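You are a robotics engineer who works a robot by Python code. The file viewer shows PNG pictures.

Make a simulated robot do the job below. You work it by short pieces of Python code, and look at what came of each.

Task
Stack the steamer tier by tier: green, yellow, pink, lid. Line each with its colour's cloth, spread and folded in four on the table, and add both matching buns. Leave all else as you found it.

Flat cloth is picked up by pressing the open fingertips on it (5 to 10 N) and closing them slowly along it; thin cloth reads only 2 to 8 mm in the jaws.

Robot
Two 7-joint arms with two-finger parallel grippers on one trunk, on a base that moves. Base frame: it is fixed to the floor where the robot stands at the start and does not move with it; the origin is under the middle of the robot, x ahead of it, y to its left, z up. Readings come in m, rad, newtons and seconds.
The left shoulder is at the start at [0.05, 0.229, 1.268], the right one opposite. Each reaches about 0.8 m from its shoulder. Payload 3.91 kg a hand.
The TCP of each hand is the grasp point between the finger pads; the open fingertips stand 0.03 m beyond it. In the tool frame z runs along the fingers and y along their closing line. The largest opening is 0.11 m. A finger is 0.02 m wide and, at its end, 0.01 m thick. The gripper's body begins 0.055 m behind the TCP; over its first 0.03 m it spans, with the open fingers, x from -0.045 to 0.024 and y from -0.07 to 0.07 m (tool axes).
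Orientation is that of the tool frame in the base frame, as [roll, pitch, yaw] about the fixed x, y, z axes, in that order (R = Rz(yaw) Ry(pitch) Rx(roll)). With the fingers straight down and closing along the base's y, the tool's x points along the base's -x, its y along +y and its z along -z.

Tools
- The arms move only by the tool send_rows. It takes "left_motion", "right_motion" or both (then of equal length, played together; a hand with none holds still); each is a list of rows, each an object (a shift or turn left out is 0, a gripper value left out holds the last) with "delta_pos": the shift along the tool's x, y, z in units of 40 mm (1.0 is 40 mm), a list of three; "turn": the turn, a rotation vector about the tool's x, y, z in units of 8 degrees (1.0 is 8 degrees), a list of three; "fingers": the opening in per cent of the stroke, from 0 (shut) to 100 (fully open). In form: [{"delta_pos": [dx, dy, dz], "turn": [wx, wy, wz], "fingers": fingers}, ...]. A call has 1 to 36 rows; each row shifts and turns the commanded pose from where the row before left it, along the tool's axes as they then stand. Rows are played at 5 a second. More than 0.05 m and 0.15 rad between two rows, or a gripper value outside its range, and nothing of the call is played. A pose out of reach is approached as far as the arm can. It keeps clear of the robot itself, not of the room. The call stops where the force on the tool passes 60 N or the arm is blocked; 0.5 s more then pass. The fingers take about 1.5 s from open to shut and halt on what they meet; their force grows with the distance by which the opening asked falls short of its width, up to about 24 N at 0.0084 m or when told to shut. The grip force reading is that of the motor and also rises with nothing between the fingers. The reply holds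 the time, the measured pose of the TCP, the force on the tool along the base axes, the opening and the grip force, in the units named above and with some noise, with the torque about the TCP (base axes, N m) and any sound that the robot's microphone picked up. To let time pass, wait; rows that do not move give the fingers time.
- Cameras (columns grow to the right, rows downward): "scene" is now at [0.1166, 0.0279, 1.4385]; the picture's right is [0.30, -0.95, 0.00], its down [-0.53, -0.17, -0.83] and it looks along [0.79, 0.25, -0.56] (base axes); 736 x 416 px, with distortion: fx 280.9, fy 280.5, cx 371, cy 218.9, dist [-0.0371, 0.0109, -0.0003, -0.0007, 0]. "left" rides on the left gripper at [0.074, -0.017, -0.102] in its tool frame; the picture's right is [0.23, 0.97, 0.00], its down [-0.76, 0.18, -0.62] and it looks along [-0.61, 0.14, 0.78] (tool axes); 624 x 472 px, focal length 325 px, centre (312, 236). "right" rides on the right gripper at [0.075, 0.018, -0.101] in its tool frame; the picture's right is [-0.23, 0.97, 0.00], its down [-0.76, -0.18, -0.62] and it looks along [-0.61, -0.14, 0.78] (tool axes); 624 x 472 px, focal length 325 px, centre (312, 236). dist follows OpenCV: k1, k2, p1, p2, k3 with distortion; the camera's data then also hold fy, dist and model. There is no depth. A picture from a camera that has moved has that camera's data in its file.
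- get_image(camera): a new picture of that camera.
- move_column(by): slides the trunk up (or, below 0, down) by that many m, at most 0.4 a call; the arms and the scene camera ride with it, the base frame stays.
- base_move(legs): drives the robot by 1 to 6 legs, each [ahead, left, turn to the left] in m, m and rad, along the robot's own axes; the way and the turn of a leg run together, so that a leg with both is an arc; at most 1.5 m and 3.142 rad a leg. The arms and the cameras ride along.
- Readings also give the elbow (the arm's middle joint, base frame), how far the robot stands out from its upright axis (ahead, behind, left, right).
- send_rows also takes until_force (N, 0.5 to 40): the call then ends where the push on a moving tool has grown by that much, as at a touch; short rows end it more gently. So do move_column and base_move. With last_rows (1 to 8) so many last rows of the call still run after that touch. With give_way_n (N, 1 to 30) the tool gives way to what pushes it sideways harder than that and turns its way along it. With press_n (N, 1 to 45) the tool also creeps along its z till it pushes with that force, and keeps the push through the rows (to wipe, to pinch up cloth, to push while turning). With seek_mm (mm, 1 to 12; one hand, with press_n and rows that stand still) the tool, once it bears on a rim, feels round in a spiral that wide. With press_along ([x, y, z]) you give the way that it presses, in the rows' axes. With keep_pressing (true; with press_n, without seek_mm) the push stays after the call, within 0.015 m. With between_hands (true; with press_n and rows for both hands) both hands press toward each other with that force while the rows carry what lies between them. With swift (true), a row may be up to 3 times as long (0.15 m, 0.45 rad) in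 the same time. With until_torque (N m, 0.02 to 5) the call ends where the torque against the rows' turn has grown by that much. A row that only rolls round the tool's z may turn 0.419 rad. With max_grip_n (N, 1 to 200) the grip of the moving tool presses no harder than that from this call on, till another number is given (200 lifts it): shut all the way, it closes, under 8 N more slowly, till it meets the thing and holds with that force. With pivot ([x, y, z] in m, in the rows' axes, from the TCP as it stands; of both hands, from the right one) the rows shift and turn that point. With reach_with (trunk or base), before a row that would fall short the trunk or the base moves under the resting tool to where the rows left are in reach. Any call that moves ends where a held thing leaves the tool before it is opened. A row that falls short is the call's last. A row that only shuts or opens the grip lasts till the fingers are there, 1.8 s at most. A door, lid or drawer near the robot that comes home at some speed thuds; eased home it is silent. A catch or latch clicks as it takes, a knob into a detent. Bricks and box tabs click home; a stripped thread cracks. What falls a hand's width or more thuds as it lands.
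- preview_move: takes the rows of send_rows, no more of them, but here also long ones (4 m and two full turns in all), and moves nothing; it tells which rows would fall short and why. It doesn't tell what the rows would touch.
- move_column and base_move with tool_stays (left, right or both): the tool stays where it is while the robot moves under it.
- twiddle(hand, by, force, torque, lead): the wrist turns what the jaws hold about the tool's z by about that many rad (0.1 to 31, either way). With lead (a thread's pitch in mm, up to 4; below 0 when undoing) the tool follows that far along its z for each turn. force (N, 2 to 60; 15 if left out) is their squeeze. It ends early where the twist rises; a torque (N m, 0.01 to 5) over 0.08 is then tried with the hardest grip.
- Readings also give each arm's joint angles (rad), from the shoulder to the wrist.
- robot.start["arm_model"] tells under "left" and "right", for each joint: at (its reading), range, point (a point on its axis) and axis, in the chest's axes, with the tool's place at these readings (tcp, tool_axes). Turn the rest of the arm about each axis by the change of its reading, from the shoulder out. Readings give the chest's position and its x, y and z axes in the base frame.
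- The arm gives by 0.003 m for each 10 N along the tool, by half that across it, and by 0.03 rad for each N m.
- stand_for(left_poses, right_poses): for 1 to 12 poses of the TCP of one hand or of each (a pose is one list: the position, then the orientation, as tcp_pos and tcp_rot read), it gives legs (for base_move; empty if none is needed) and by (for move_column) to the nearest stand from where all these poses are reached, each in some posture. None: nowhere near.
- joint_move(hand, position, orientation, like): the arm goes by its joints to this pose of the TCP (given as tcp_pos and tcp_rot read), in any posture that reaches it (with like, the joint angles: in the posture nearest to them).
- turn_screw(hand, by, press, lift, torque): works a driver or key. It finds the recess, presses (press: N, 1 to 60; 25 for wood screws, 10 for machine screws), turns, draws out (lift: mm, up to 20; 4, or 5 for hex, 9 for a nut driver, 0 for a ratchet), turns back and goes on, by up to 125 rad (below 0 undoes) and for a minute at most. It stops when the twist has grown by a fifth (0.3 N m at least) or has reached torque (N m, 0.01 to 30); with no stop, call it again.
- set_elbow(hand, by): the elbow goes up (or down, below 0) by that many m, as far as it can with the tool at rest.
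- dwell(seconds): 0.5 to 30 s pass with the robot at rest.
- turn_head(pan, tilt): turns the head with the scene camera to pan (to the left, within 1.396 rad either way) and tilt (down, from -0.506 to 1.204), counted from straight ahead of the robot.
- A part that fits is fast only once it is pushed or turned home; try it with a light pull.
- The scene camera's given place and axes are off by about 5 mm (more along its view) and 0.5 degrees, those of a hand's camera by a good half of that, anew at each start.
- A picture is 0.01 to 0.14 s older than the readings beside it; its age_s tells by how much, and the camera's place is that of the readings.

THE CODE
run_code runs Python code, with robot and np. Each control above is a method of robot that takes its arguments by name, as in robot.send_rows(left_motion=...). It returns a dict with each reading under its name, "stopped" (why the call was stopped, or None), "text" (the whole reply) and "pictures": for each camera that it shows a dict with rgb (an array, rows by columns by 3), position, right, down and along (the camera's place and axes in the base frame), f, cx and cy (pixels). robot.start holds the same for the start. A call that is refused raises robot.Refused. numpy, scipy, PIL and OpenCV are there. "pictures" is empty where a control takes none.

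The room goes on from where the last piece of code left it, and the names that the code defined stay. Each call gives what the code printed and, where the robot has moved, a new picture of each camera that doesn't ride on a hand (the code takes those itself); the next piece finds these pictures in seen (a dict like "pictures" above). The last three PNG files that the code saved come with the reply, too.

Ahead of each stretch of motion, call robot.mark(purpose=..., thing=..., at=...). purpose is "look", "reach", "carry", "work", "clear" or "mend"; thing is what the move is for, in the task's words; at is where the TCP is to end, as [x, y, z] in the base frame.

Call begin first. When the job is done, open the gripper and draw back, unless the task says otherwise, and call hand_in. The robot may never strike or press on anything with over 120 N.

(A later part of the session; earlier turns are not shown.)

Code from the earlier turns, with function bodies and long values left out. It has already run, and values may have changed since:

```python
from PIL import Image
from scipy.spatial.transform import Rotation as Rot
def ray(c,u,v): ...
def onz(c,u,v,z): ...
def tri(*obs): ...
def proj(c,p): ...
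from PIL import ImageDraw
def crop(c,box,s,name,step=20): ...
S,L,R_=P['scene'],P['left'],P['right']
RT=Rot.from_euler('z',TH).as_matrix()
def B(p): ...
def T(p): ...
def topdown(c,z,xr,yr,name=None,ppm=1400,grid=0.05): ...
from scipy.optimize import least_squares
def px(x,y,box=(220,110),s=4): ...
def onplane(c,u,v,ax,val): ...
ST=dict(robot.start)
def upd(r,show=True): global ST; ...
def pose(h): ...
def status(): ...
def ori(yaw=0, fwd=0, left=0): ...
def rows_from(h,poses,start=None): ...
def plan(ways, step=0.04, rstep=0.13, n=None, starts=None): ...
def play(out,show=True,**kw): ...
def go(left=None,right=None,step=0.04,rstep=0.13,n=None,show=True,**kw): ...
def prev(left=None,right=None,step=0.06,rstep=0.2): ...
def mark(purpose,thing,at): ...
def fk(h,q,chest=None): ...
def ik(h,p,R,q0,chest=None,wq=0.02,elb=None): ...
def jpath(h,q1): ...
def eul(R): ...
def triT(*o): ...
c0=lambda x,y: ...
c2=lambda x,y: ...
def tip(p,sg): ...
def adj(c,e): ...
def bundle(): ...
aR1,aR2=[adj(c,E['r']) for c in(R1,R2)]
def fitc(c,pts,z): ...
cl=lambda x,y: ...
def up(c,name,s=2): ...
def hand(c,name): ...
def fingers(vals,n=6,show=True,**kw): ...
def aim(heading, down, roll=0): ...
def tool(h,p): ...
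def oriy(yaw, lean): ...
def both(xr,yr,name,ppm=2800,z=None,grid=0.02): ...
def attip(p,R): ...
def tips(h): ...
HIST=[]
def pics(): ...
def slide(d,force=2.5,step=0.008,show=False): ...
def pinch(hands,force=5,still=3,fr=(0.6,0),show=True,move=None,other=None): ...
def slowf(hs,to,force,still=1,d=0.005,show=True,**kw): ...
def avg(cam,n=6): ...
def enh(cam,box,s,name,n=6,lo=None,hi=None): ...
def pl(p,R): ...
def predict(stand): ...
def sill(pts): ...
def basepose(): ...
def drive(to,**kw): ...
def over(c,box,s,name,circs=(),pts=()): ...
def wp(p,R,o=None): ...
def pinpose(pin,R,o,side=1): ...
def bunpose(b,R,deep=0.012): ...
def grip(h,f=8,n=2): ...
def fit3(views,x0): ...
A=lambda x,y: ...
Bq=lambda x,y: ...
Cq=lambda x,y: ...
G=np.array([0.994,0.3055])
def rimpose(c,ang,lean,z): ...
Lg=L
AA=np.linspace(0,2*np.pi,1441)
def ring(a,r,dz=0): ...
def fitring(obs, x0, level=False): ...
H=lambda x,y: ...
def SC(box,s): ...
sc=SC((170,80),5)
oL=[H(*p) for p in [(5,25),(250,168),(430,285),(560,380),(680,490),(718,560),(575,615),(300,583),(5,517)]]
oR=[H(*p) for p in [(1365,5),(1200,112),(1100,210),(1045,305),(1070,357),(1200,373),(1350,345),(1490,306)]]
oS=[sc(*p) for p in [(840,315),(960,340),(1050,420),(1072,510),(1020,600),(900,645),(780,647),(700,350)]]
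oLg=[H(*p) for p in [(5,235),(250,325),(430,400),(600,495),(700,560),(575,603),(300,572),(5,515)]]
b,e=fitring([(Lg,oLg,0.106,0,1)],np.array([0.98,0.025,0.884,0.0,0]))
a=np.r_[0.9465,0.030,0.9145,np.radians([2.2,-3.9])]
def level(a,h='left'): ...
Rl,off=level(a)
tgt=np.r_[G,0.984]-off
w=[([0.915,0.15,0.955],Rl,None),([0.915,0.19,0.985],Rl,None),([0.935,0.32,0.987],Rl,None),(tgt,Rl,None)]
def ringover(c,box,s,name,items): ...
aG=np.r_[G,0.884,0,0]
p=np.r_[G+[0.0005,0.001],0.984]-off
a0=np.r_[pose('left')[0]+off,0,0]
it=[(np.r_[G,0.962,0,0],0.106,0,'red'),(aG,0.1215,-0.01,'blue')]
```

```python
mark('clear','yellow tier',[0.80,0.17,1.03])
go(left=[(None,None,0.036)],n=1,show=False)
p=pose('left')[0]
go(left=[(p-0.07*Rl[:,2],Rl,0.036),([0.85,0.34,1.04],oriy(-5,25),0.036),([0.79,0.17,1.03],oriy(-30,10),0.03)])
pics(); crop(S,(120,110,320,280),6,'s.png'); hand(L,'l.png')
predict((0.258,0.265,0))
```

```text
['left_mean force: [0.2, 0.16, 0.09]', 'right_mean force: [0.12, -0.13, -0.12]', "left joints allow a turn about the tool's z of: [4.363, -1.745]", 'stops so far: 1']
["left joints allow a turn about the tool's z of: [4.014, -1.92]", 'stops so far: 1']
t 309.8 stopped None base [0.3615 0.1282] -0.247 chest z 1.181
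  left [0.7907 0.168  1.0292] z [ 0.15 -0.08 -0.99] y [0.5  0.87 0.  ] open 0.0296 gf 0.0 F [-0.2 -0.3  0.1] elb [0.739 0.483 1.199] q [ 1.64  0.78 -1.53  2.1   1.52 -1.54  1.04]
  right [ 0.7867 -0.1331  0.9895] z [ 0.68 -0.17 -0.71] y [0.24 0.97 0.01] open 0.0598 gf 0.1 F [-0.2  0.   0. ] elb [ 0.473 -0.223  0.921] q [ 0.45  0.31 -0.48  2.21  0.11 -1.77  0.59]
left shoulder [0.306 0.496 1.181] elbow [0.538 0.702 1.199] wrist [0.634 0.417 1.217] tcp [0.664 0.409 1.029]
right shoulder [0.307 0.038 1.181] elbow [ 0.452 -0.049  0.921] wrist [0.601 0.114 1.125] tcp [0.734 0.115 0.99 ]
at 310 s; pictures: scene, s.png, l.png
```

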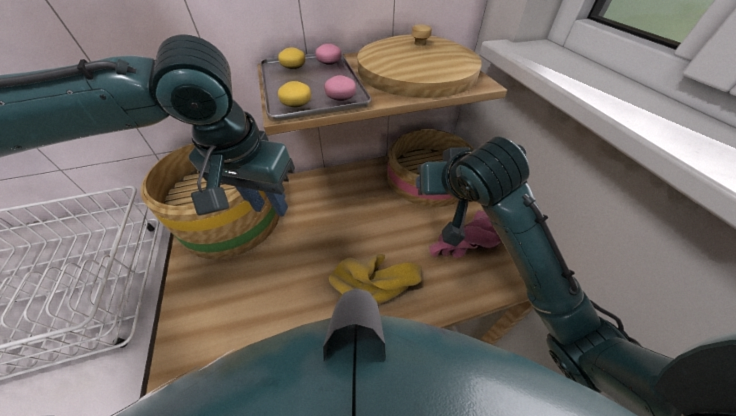

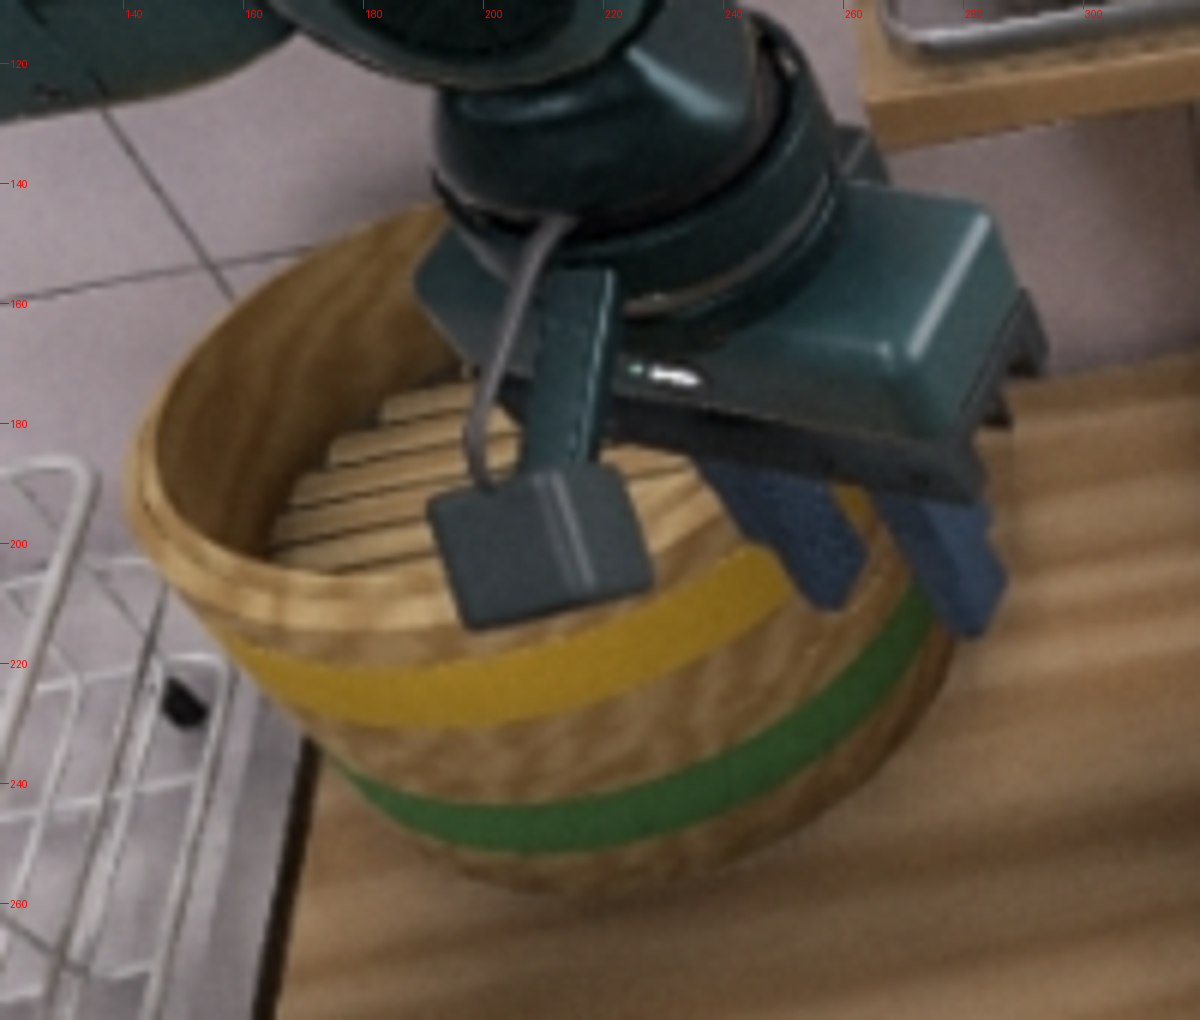

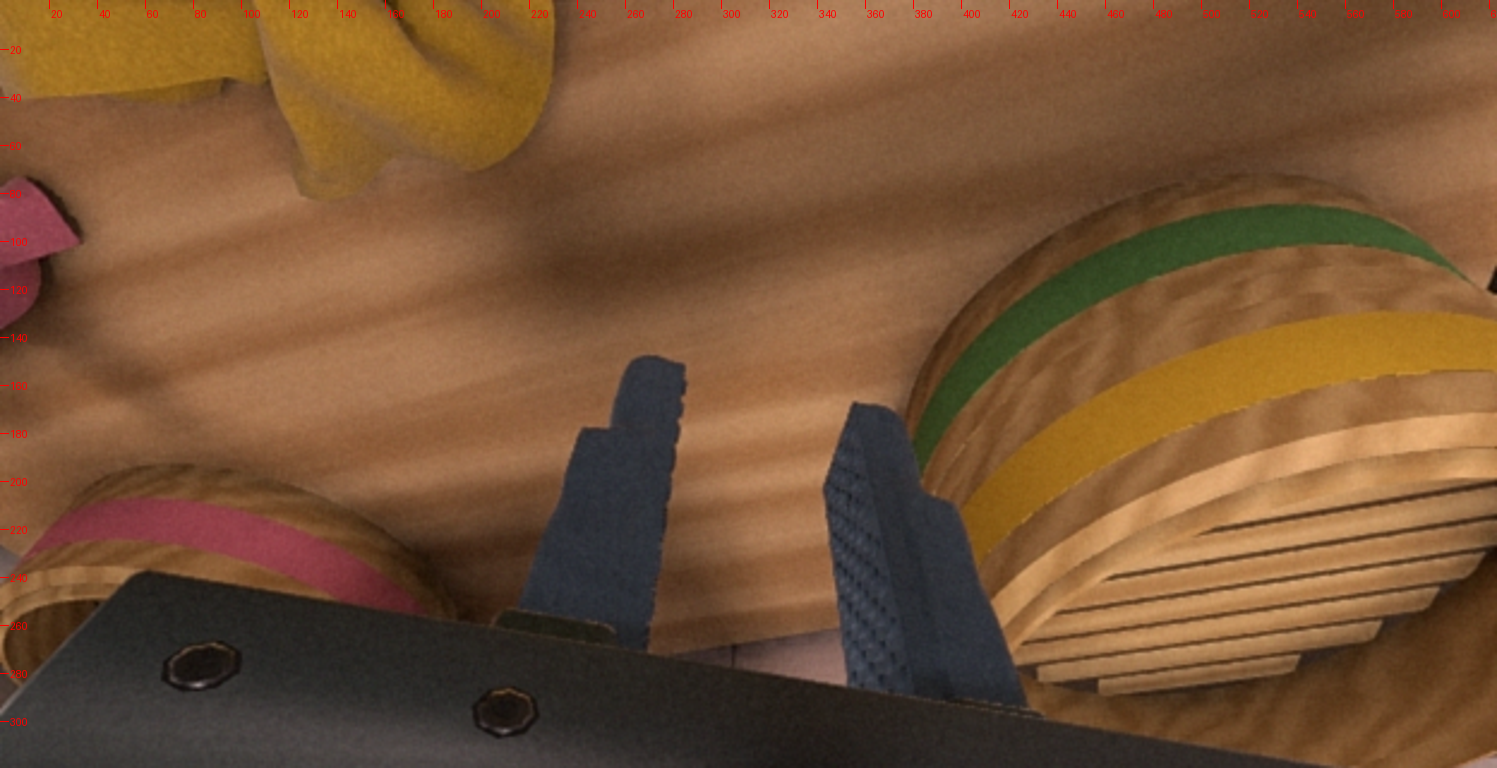

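```python
cands=[]
for i,hh in enumerate(HIST+[(S,L,R_)]):
    for j,c in enumerate(hh):
        P=B([0.735,0.0,0.81]);d=P-c['position']
        if d@c['along']<0.05: continue
        u,v=proj(c,P[None])[0]
        if j>0 and 60<u<560 and 40<v<220: cands.append((i,j,T(c['position']).round(2),int(u),int(v)))
seenp=[];sel=[]
for x in cands[::-1]:
    if all(np.linalg.norm(x[2]-y)>0.04 for y in seenp): seenp.append(x[2]);sel.append(x)
for x in sel: print(x)
o=Image.new('RGB',(1800,1200))
for k,(i,j,pos,u,v) in enumerate(sel[:6]):
    c=(HIST+[(S,L,R_)])[i][j];u0=int(np.clip(u-150,0,324));crop(c,(u0,0,u0+300,300),2,'tmp.png');o.paste(Image.open('tmp.png'),((k%3)*600,(k//3)*600))
o.save('h.png')
enh('scene',(320,245,435,310),13,'s.png')
```

```text
(35, 2, array([ 0.62, -0.02,  1.07]), 367, 142)
(27, 1, array([0.61, 0.35, 0.93]), 81, 92)
(26, 1, array([0.62, 0.32, 0.96]), 196, 102)
(25, 1, array([0.62, 0.26, 0.98]), 247, 118)
(12, 2, array([0.62, 0.14, 1.01]), 162, 219)
at 310 s; pictures: tmp.png, h.png, s.png
```

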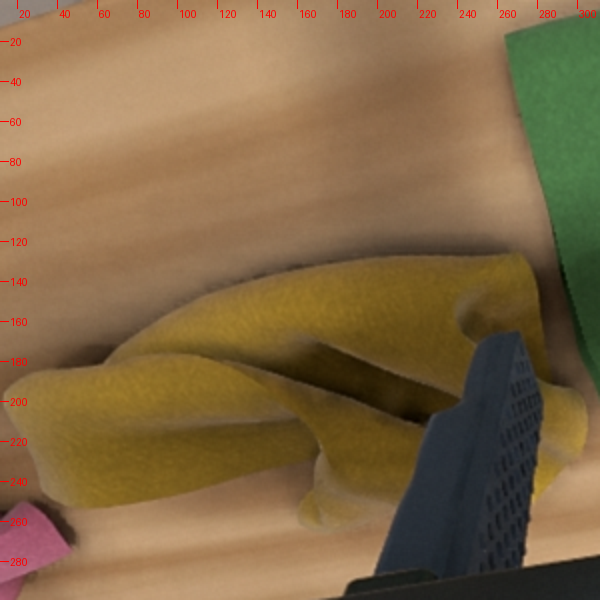

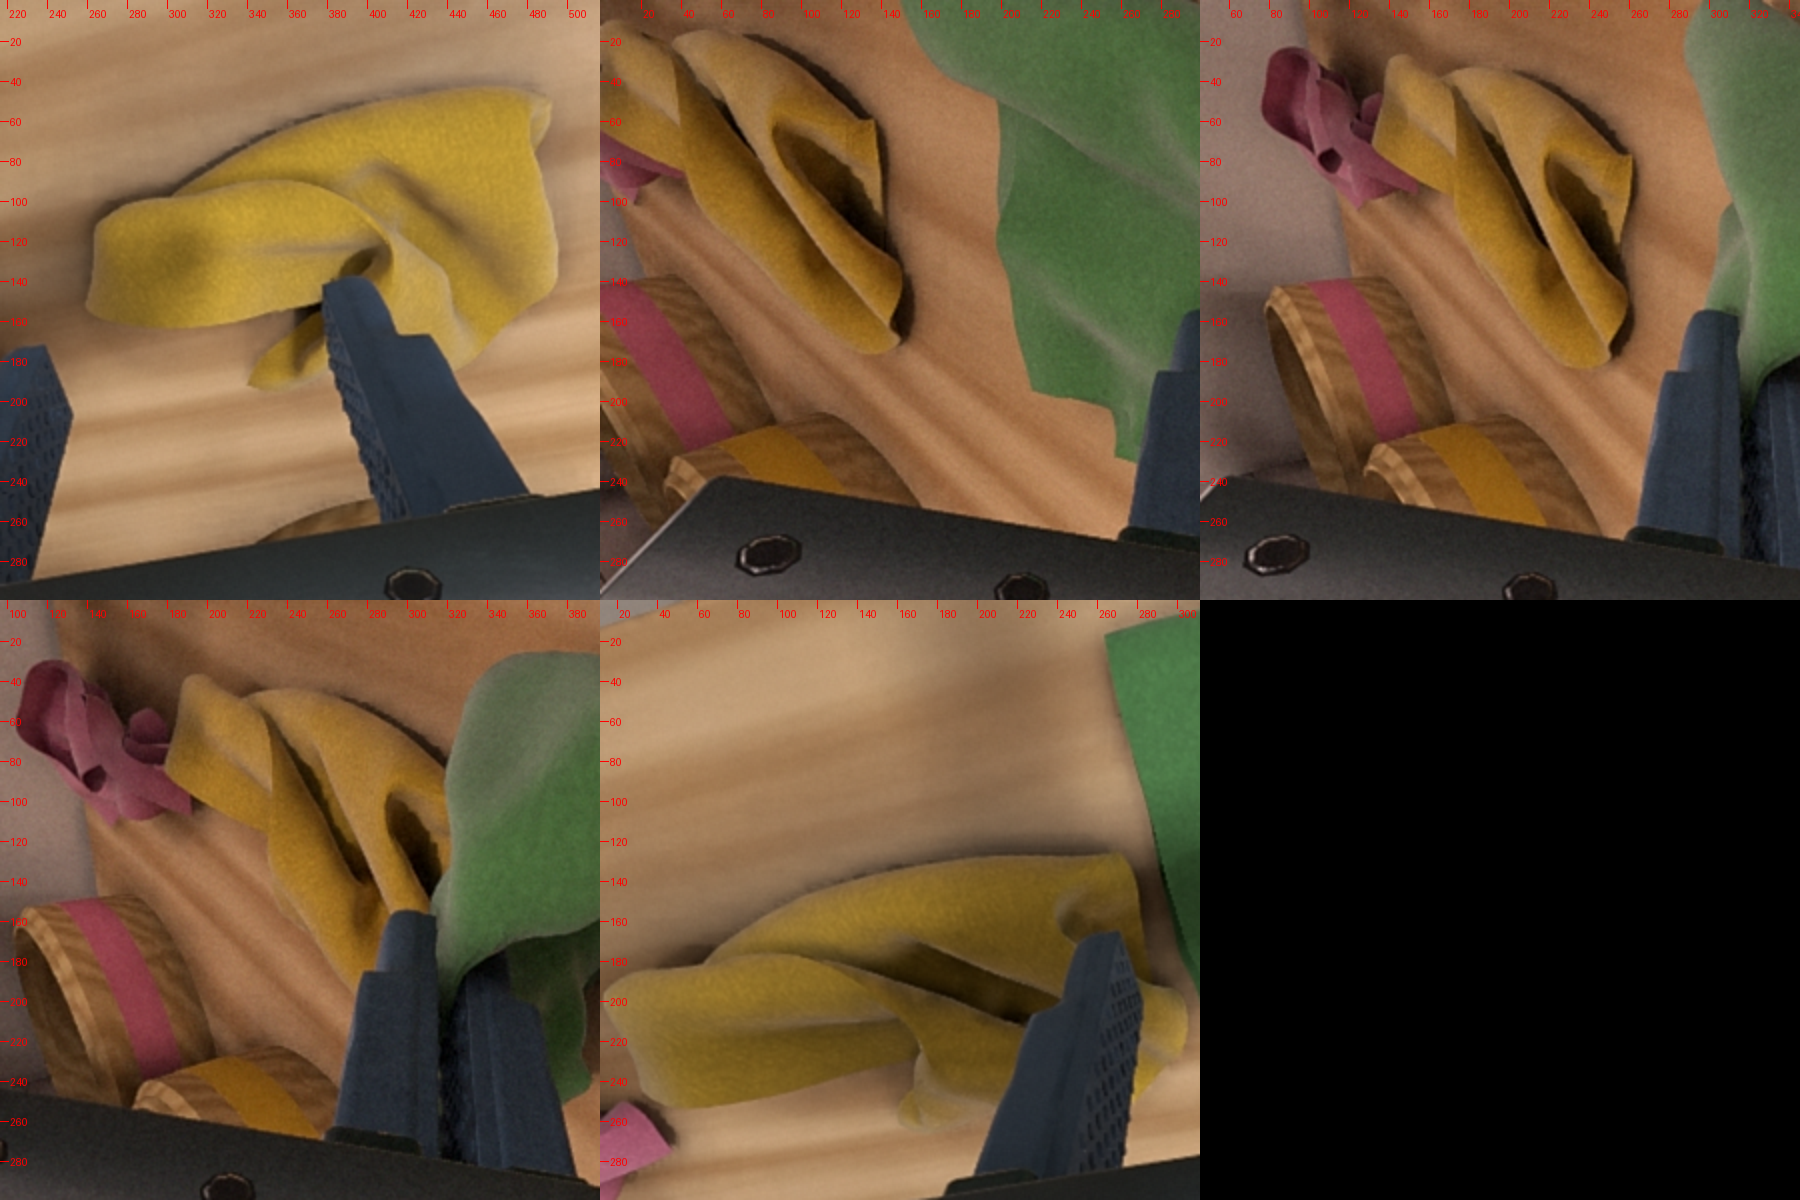

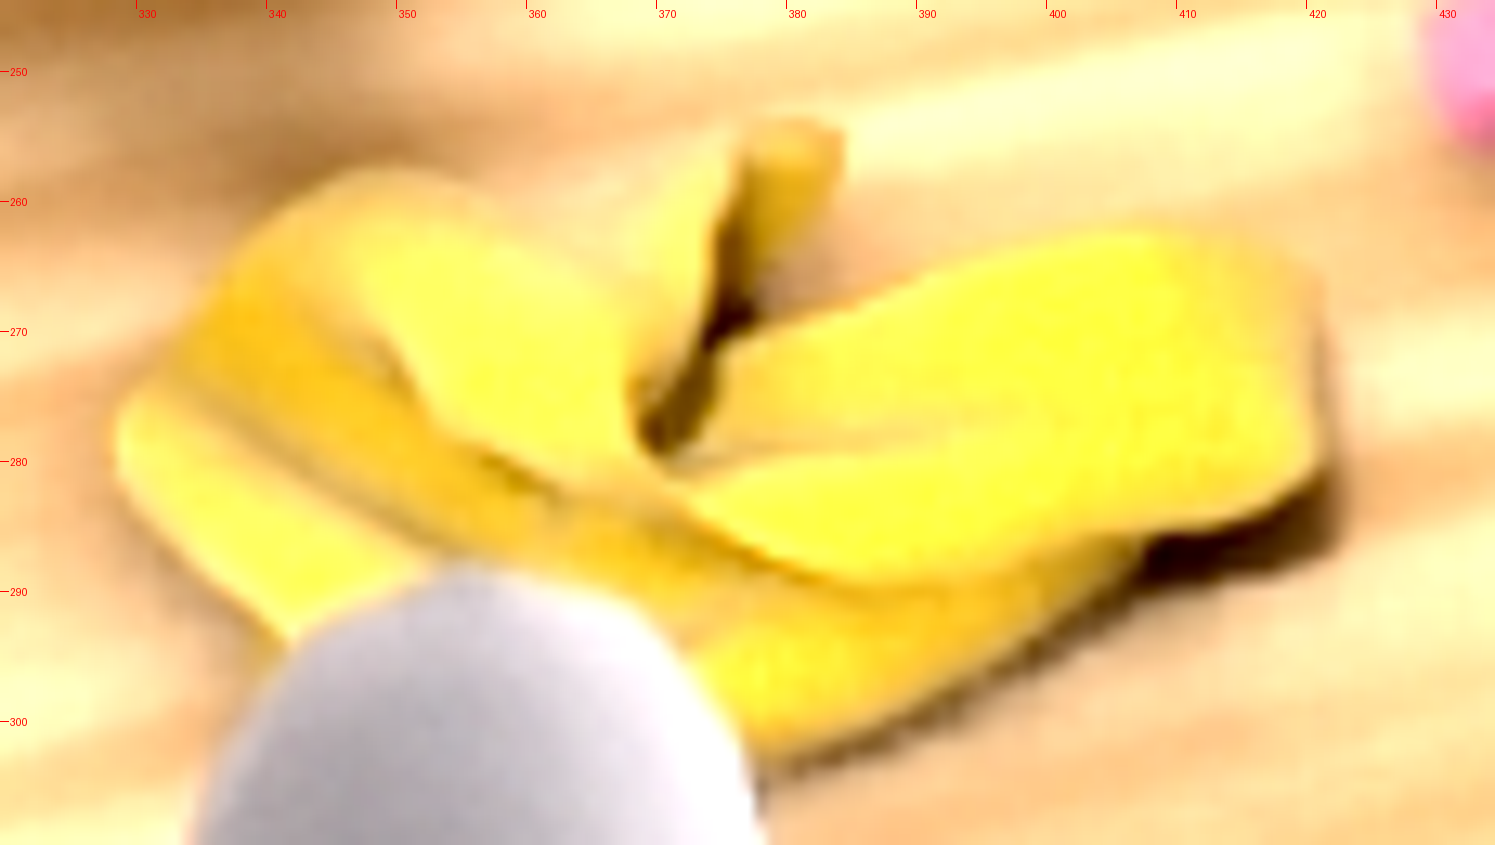

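```python
R35=HIST[35][2];R12=HIST[12][2]
print(triT((S,384,255),(L,125,80),(R35,342,192)))
print(triT((S,384,255),(L,125,80)),triT((S,376.5,257),(L,147,78)),triT((S,368,275),(L,112,32)))
print(triT((S,420,266),(R35,261,153)))
enh('left',(20,0,240,110),7,'l.png')
crop(R35,(320,100,460,210),10,'r.png',10)
crop(aR1,(220,100,390,230),8,'r2.png',10)
```

```text
(array([ 0.7781, -0.0276,  0.8038]), [0.0014, 0.0015, 0.0029])
(array([ 0.7768, -0.0268,  0.8036]), [0.0, 0.0]) (array([ 0.7838, -0.0118,  0.792 ]), [0.0002, 0.0002]) (array([0.729 , 0.0211, 0.8381]), [0.0088, 0.0088])
(array([ 0.7218, -0.0883,  0.814 ]), [0.0, 0.0])
at 310 s; pictures: l.png, r.png, r2.png
```

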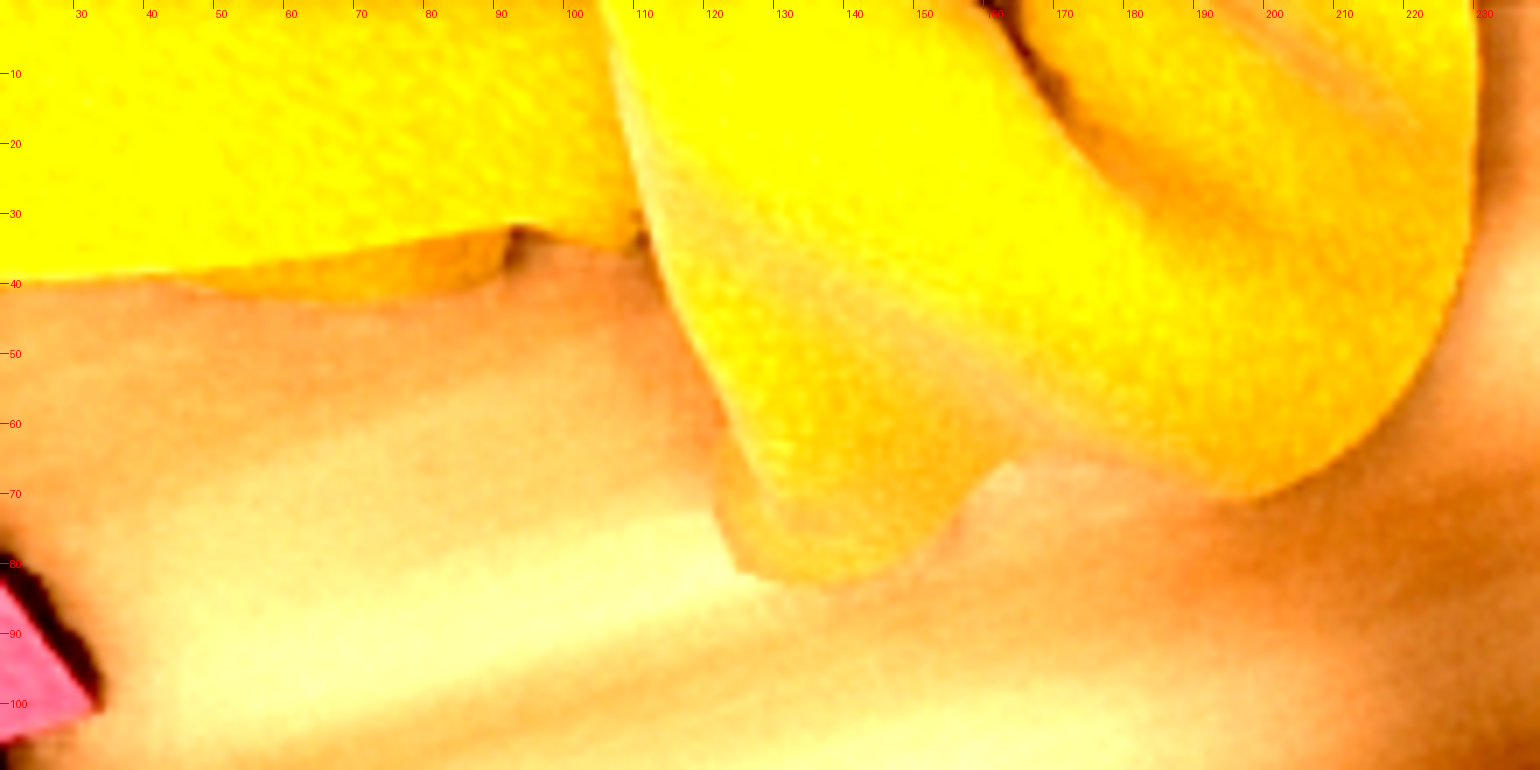

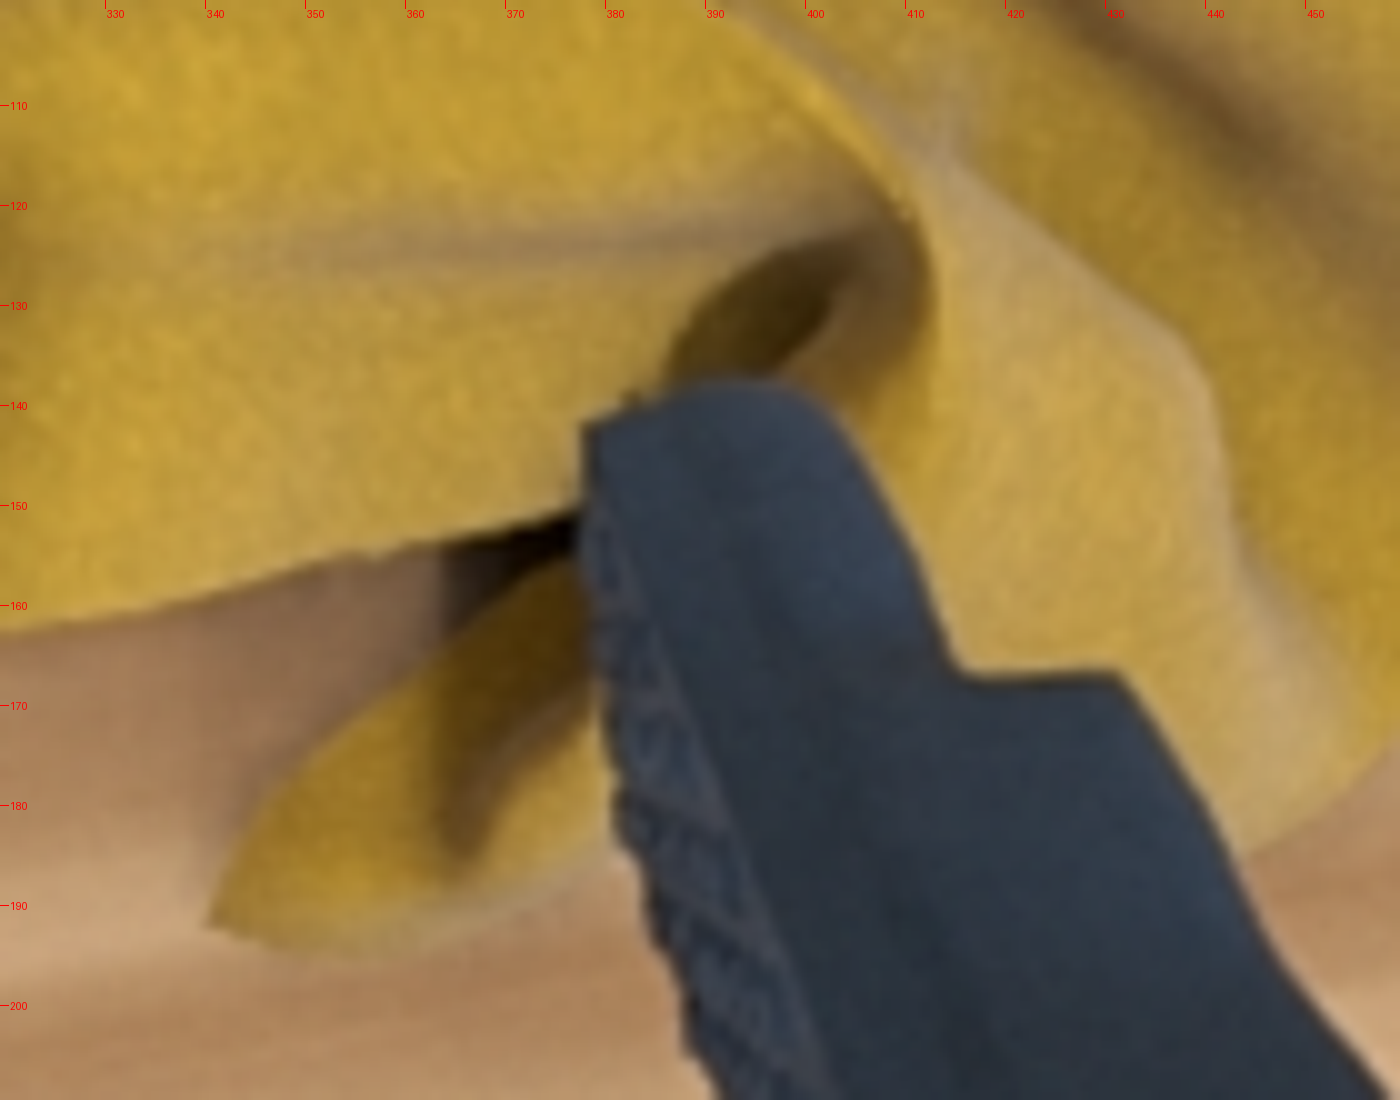

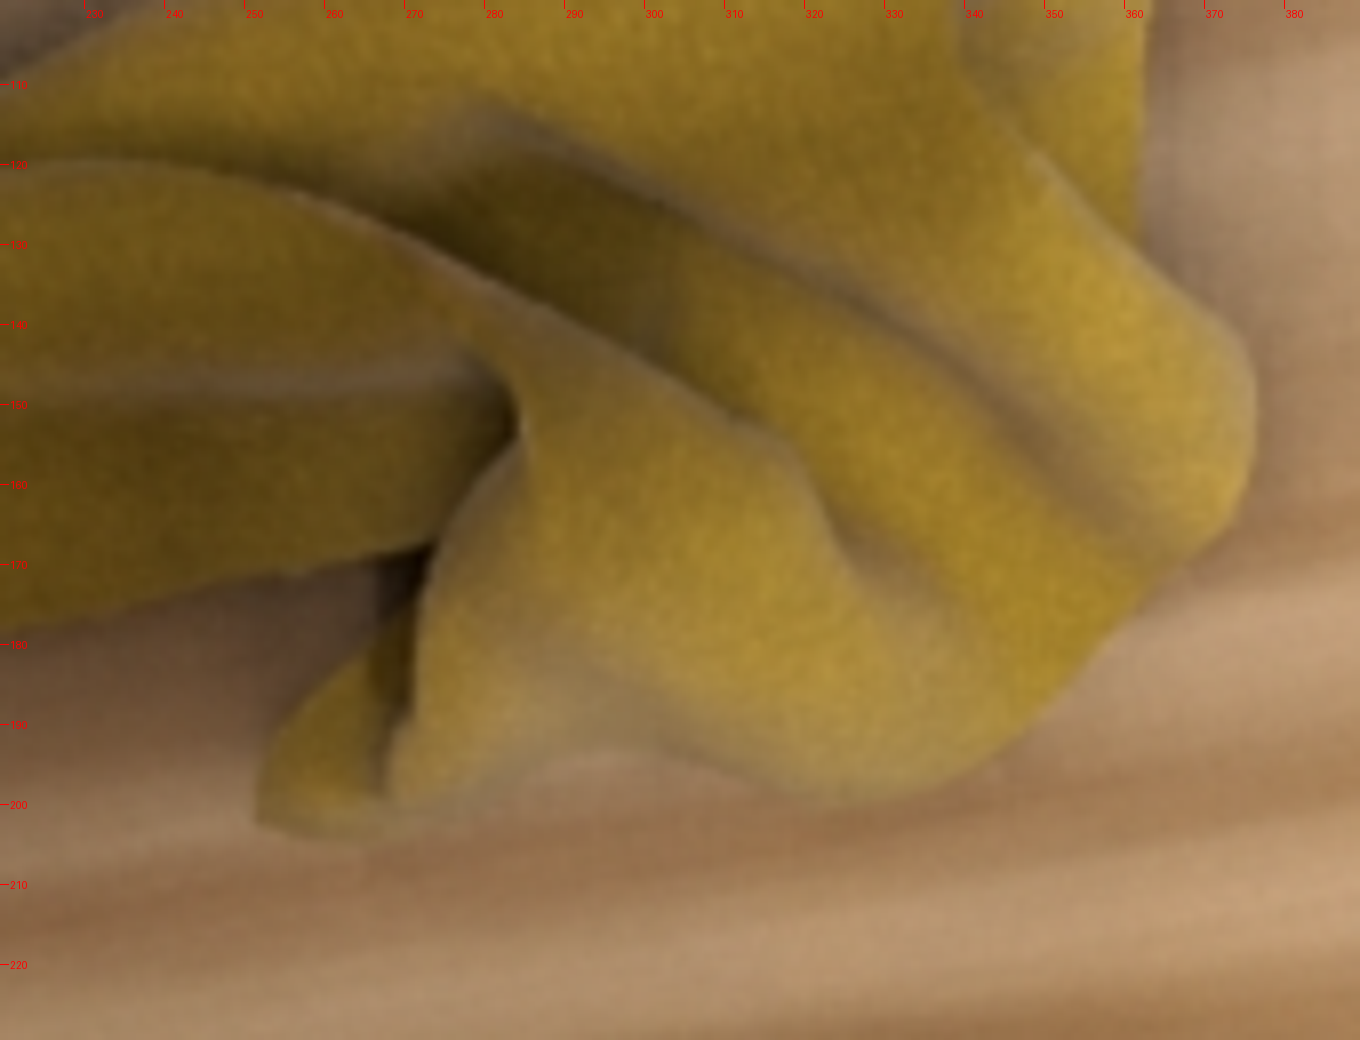

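```python
Ry=oriy(-70,20);ty=np.array([0.778,-0.017,0.802])
mark('reach','yellow cloth',attip(ty,Ry))
w=[([0.775,0.10,0.965],oriy(-55,18),0.032),(attip(ty,Ry)-0.05*Ry[:,2],Ry,0.032)]
prev(left=w+[(attip(ty,Ry),Ry,None)])
go(left=w,step=0.03)
pics(); hand(L,'l.png'); topdown(L,0.806,(0.68,0.86),(-0.11,0.09),'t.png',5000,0.02)
```

```text
every row is in reach
["left joints allow a turn about the tool's z of: [3.665, -3.316]", 'stops so far: 1']
t 312.2 stopped None base [0.3615 0.1282] -0.247 chest z 1.1809
  left [0.7695 0.0094 0.8777] z [ 0.12 -0.32 -0.94] y [0.94 0.35 0.  ] open 0.0326 gf 0.0 F [-0.6  0.1 -0.1] elb [0.766 0.365 1.11 ] q [ 1.34  0.38 -1.71  1.8   1.12 -1.1   0.54]
  right [ 0.7867 -0.1328  0.9897] z [ 0.68 -0.17 -0.71] y [0.24 0.97 0.01] open 0.0598 gf 0.1 F [-0.2 -0.1  0. ] elb [ 0.473 -0.223  0.92 ] q [ 0.45  0.31 -0.48  2.21  0.11 -1.77  0.59]
at 312 s; pictures: scene, l.png, t.png
```

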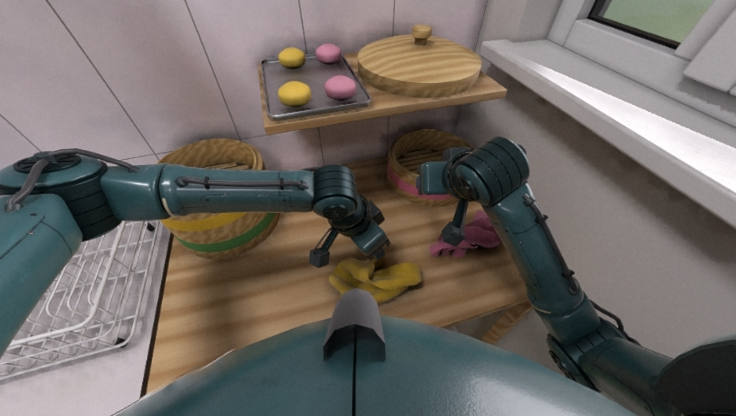

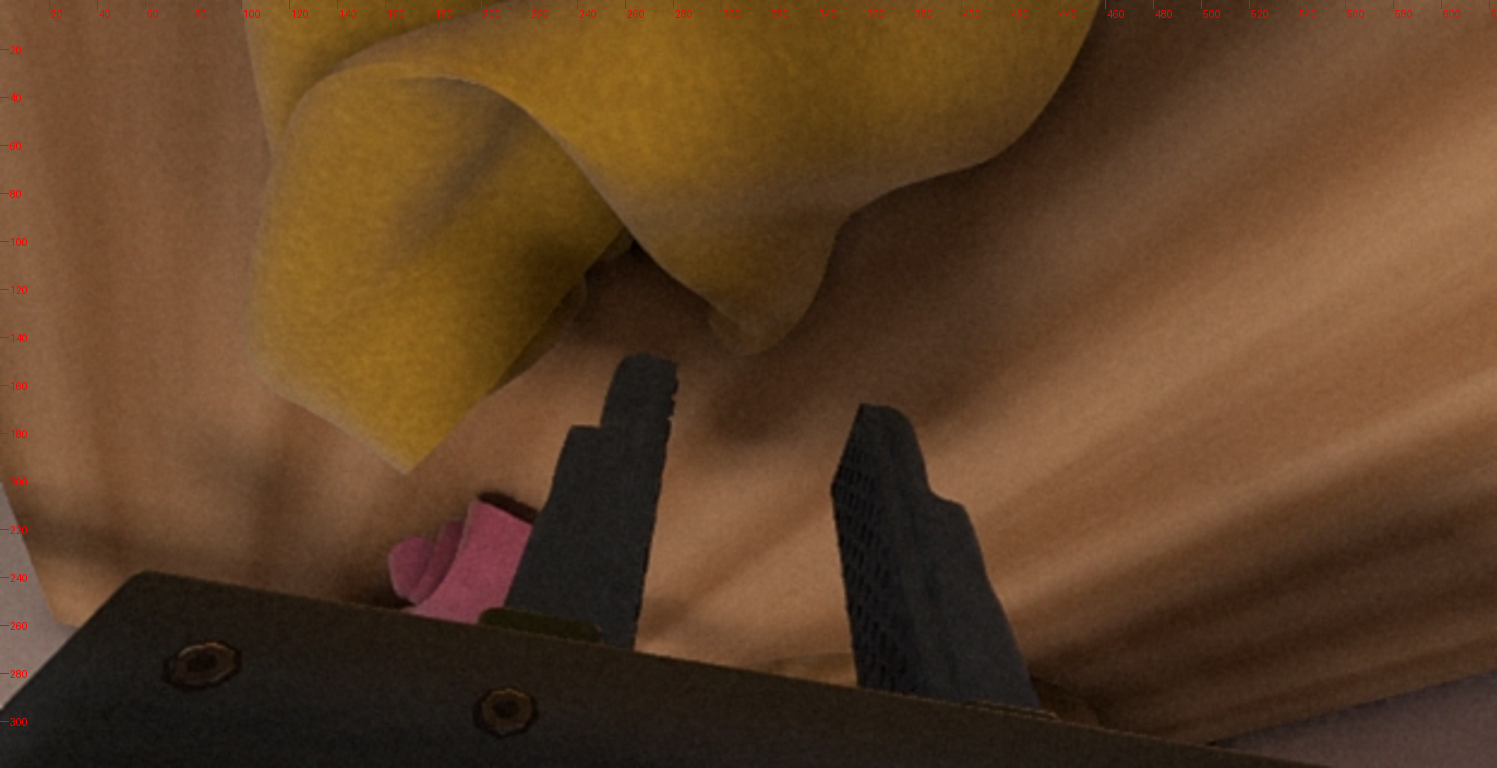

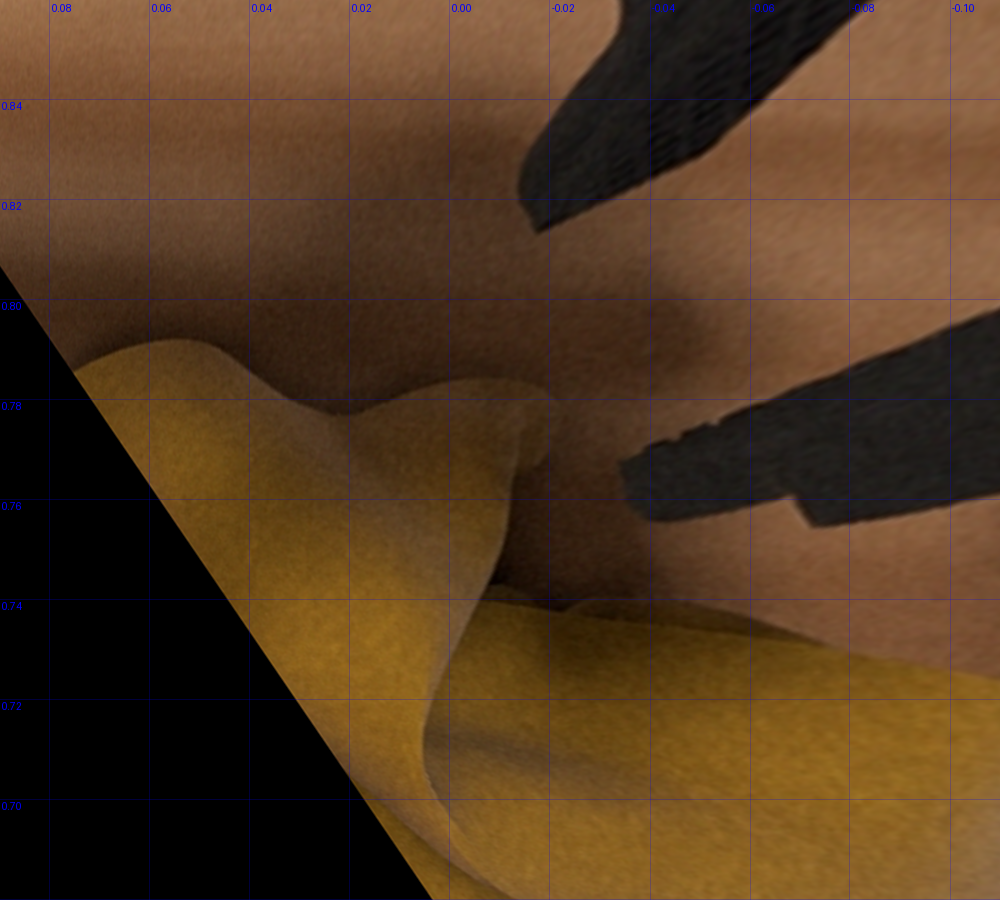

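```python
ty=np.array([0.774,-0.014,0.805])
go(left=[(attip(ty+[0,0,0.02],Ry),Ry,None),(attip(ty,Ry),Ry,None)],step=0.02,show=False)
slowf(['left'],0.0,4,still=1,d=0.008,max_grip_n=200)
pics(); hand(L,'l0.png')
if ST['left_opening']>0.001:
    mark('work','yellow cloth',[0.76,0.16,1.13])
    go(left=[([0.765,0.02,0.90],Ry,None),([0.76,0.10,1.02],oriy(-80,20),None),([0.76,0.16,1.13],oriy(-95,25),None)],step=0.035)
    pics(); hand(L,'l.png'); crop(S,(180,90,460,320),5,'s.png')
```

```text
["left joints allow a turn about the tool's z of: [3.84, -3.316]", 'stops so far: 1']
t 315.8 stopped None base [0.3615 0.1282] -0.247 chest z 1.1812
  left [ 0.7699 -0.0067  0.8292] z [ 0.11 -0.32 -0.94] y [ 0.94  0.34 -0.  ] open 0.0022 gf 22.5 F [-2.4 -0.4  4. ] elb [0.759 0.345 1.086] q [ 1.26  0.31 -1.76  1.67  1.06 -1.02  0.52]
  right [ 0.7864 -0.1329  0.9898] z [ 0.68 -0.17 -0.71] y [0.24 0.97 0.01] open 0.0598 gf 0.1 F [-0.2 -0.2 -0.2] elb [ 0.473 -0.223  0.921] q [ 0.45  0.31 -0.48  2.21  0.11 -1.77  0.59]
['stops so far: 1']
["left joints allow a turn about the tool's z of: [2.793, -3.316]", 'stops so far: 1']
t 318.5 stopped None base [0.3615 0.1282] -0.247 chest z 1.18
  left [0.7609 0.16   1.1291] z [-0.04 -0.42 -0.91] y [ 1.   -0.09 -0.  ] open 0.0022 gf 23.0 F [-0.4  0.2 -1.1] elb [0.714 0.523 1.215] q [ 1.72  0.93 -1.32  2.08  1.93 -1.42 -0.2 ]
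  right [ 0.7867 -0.133   0.9896] z [ 0.68 -0.17 -0.71] y [0.24 0.97 0.01] open 0.0598 gf 0.1 F [-0.3 -0.1 -0.1] elb [ 0.474 -0.223  0.92 ] q [ 0.45  0.31 -0.48  2.21  0.12 -1.78  0.59]
at 319 s; pictures: scene, l0.png, l.png, s.png
```

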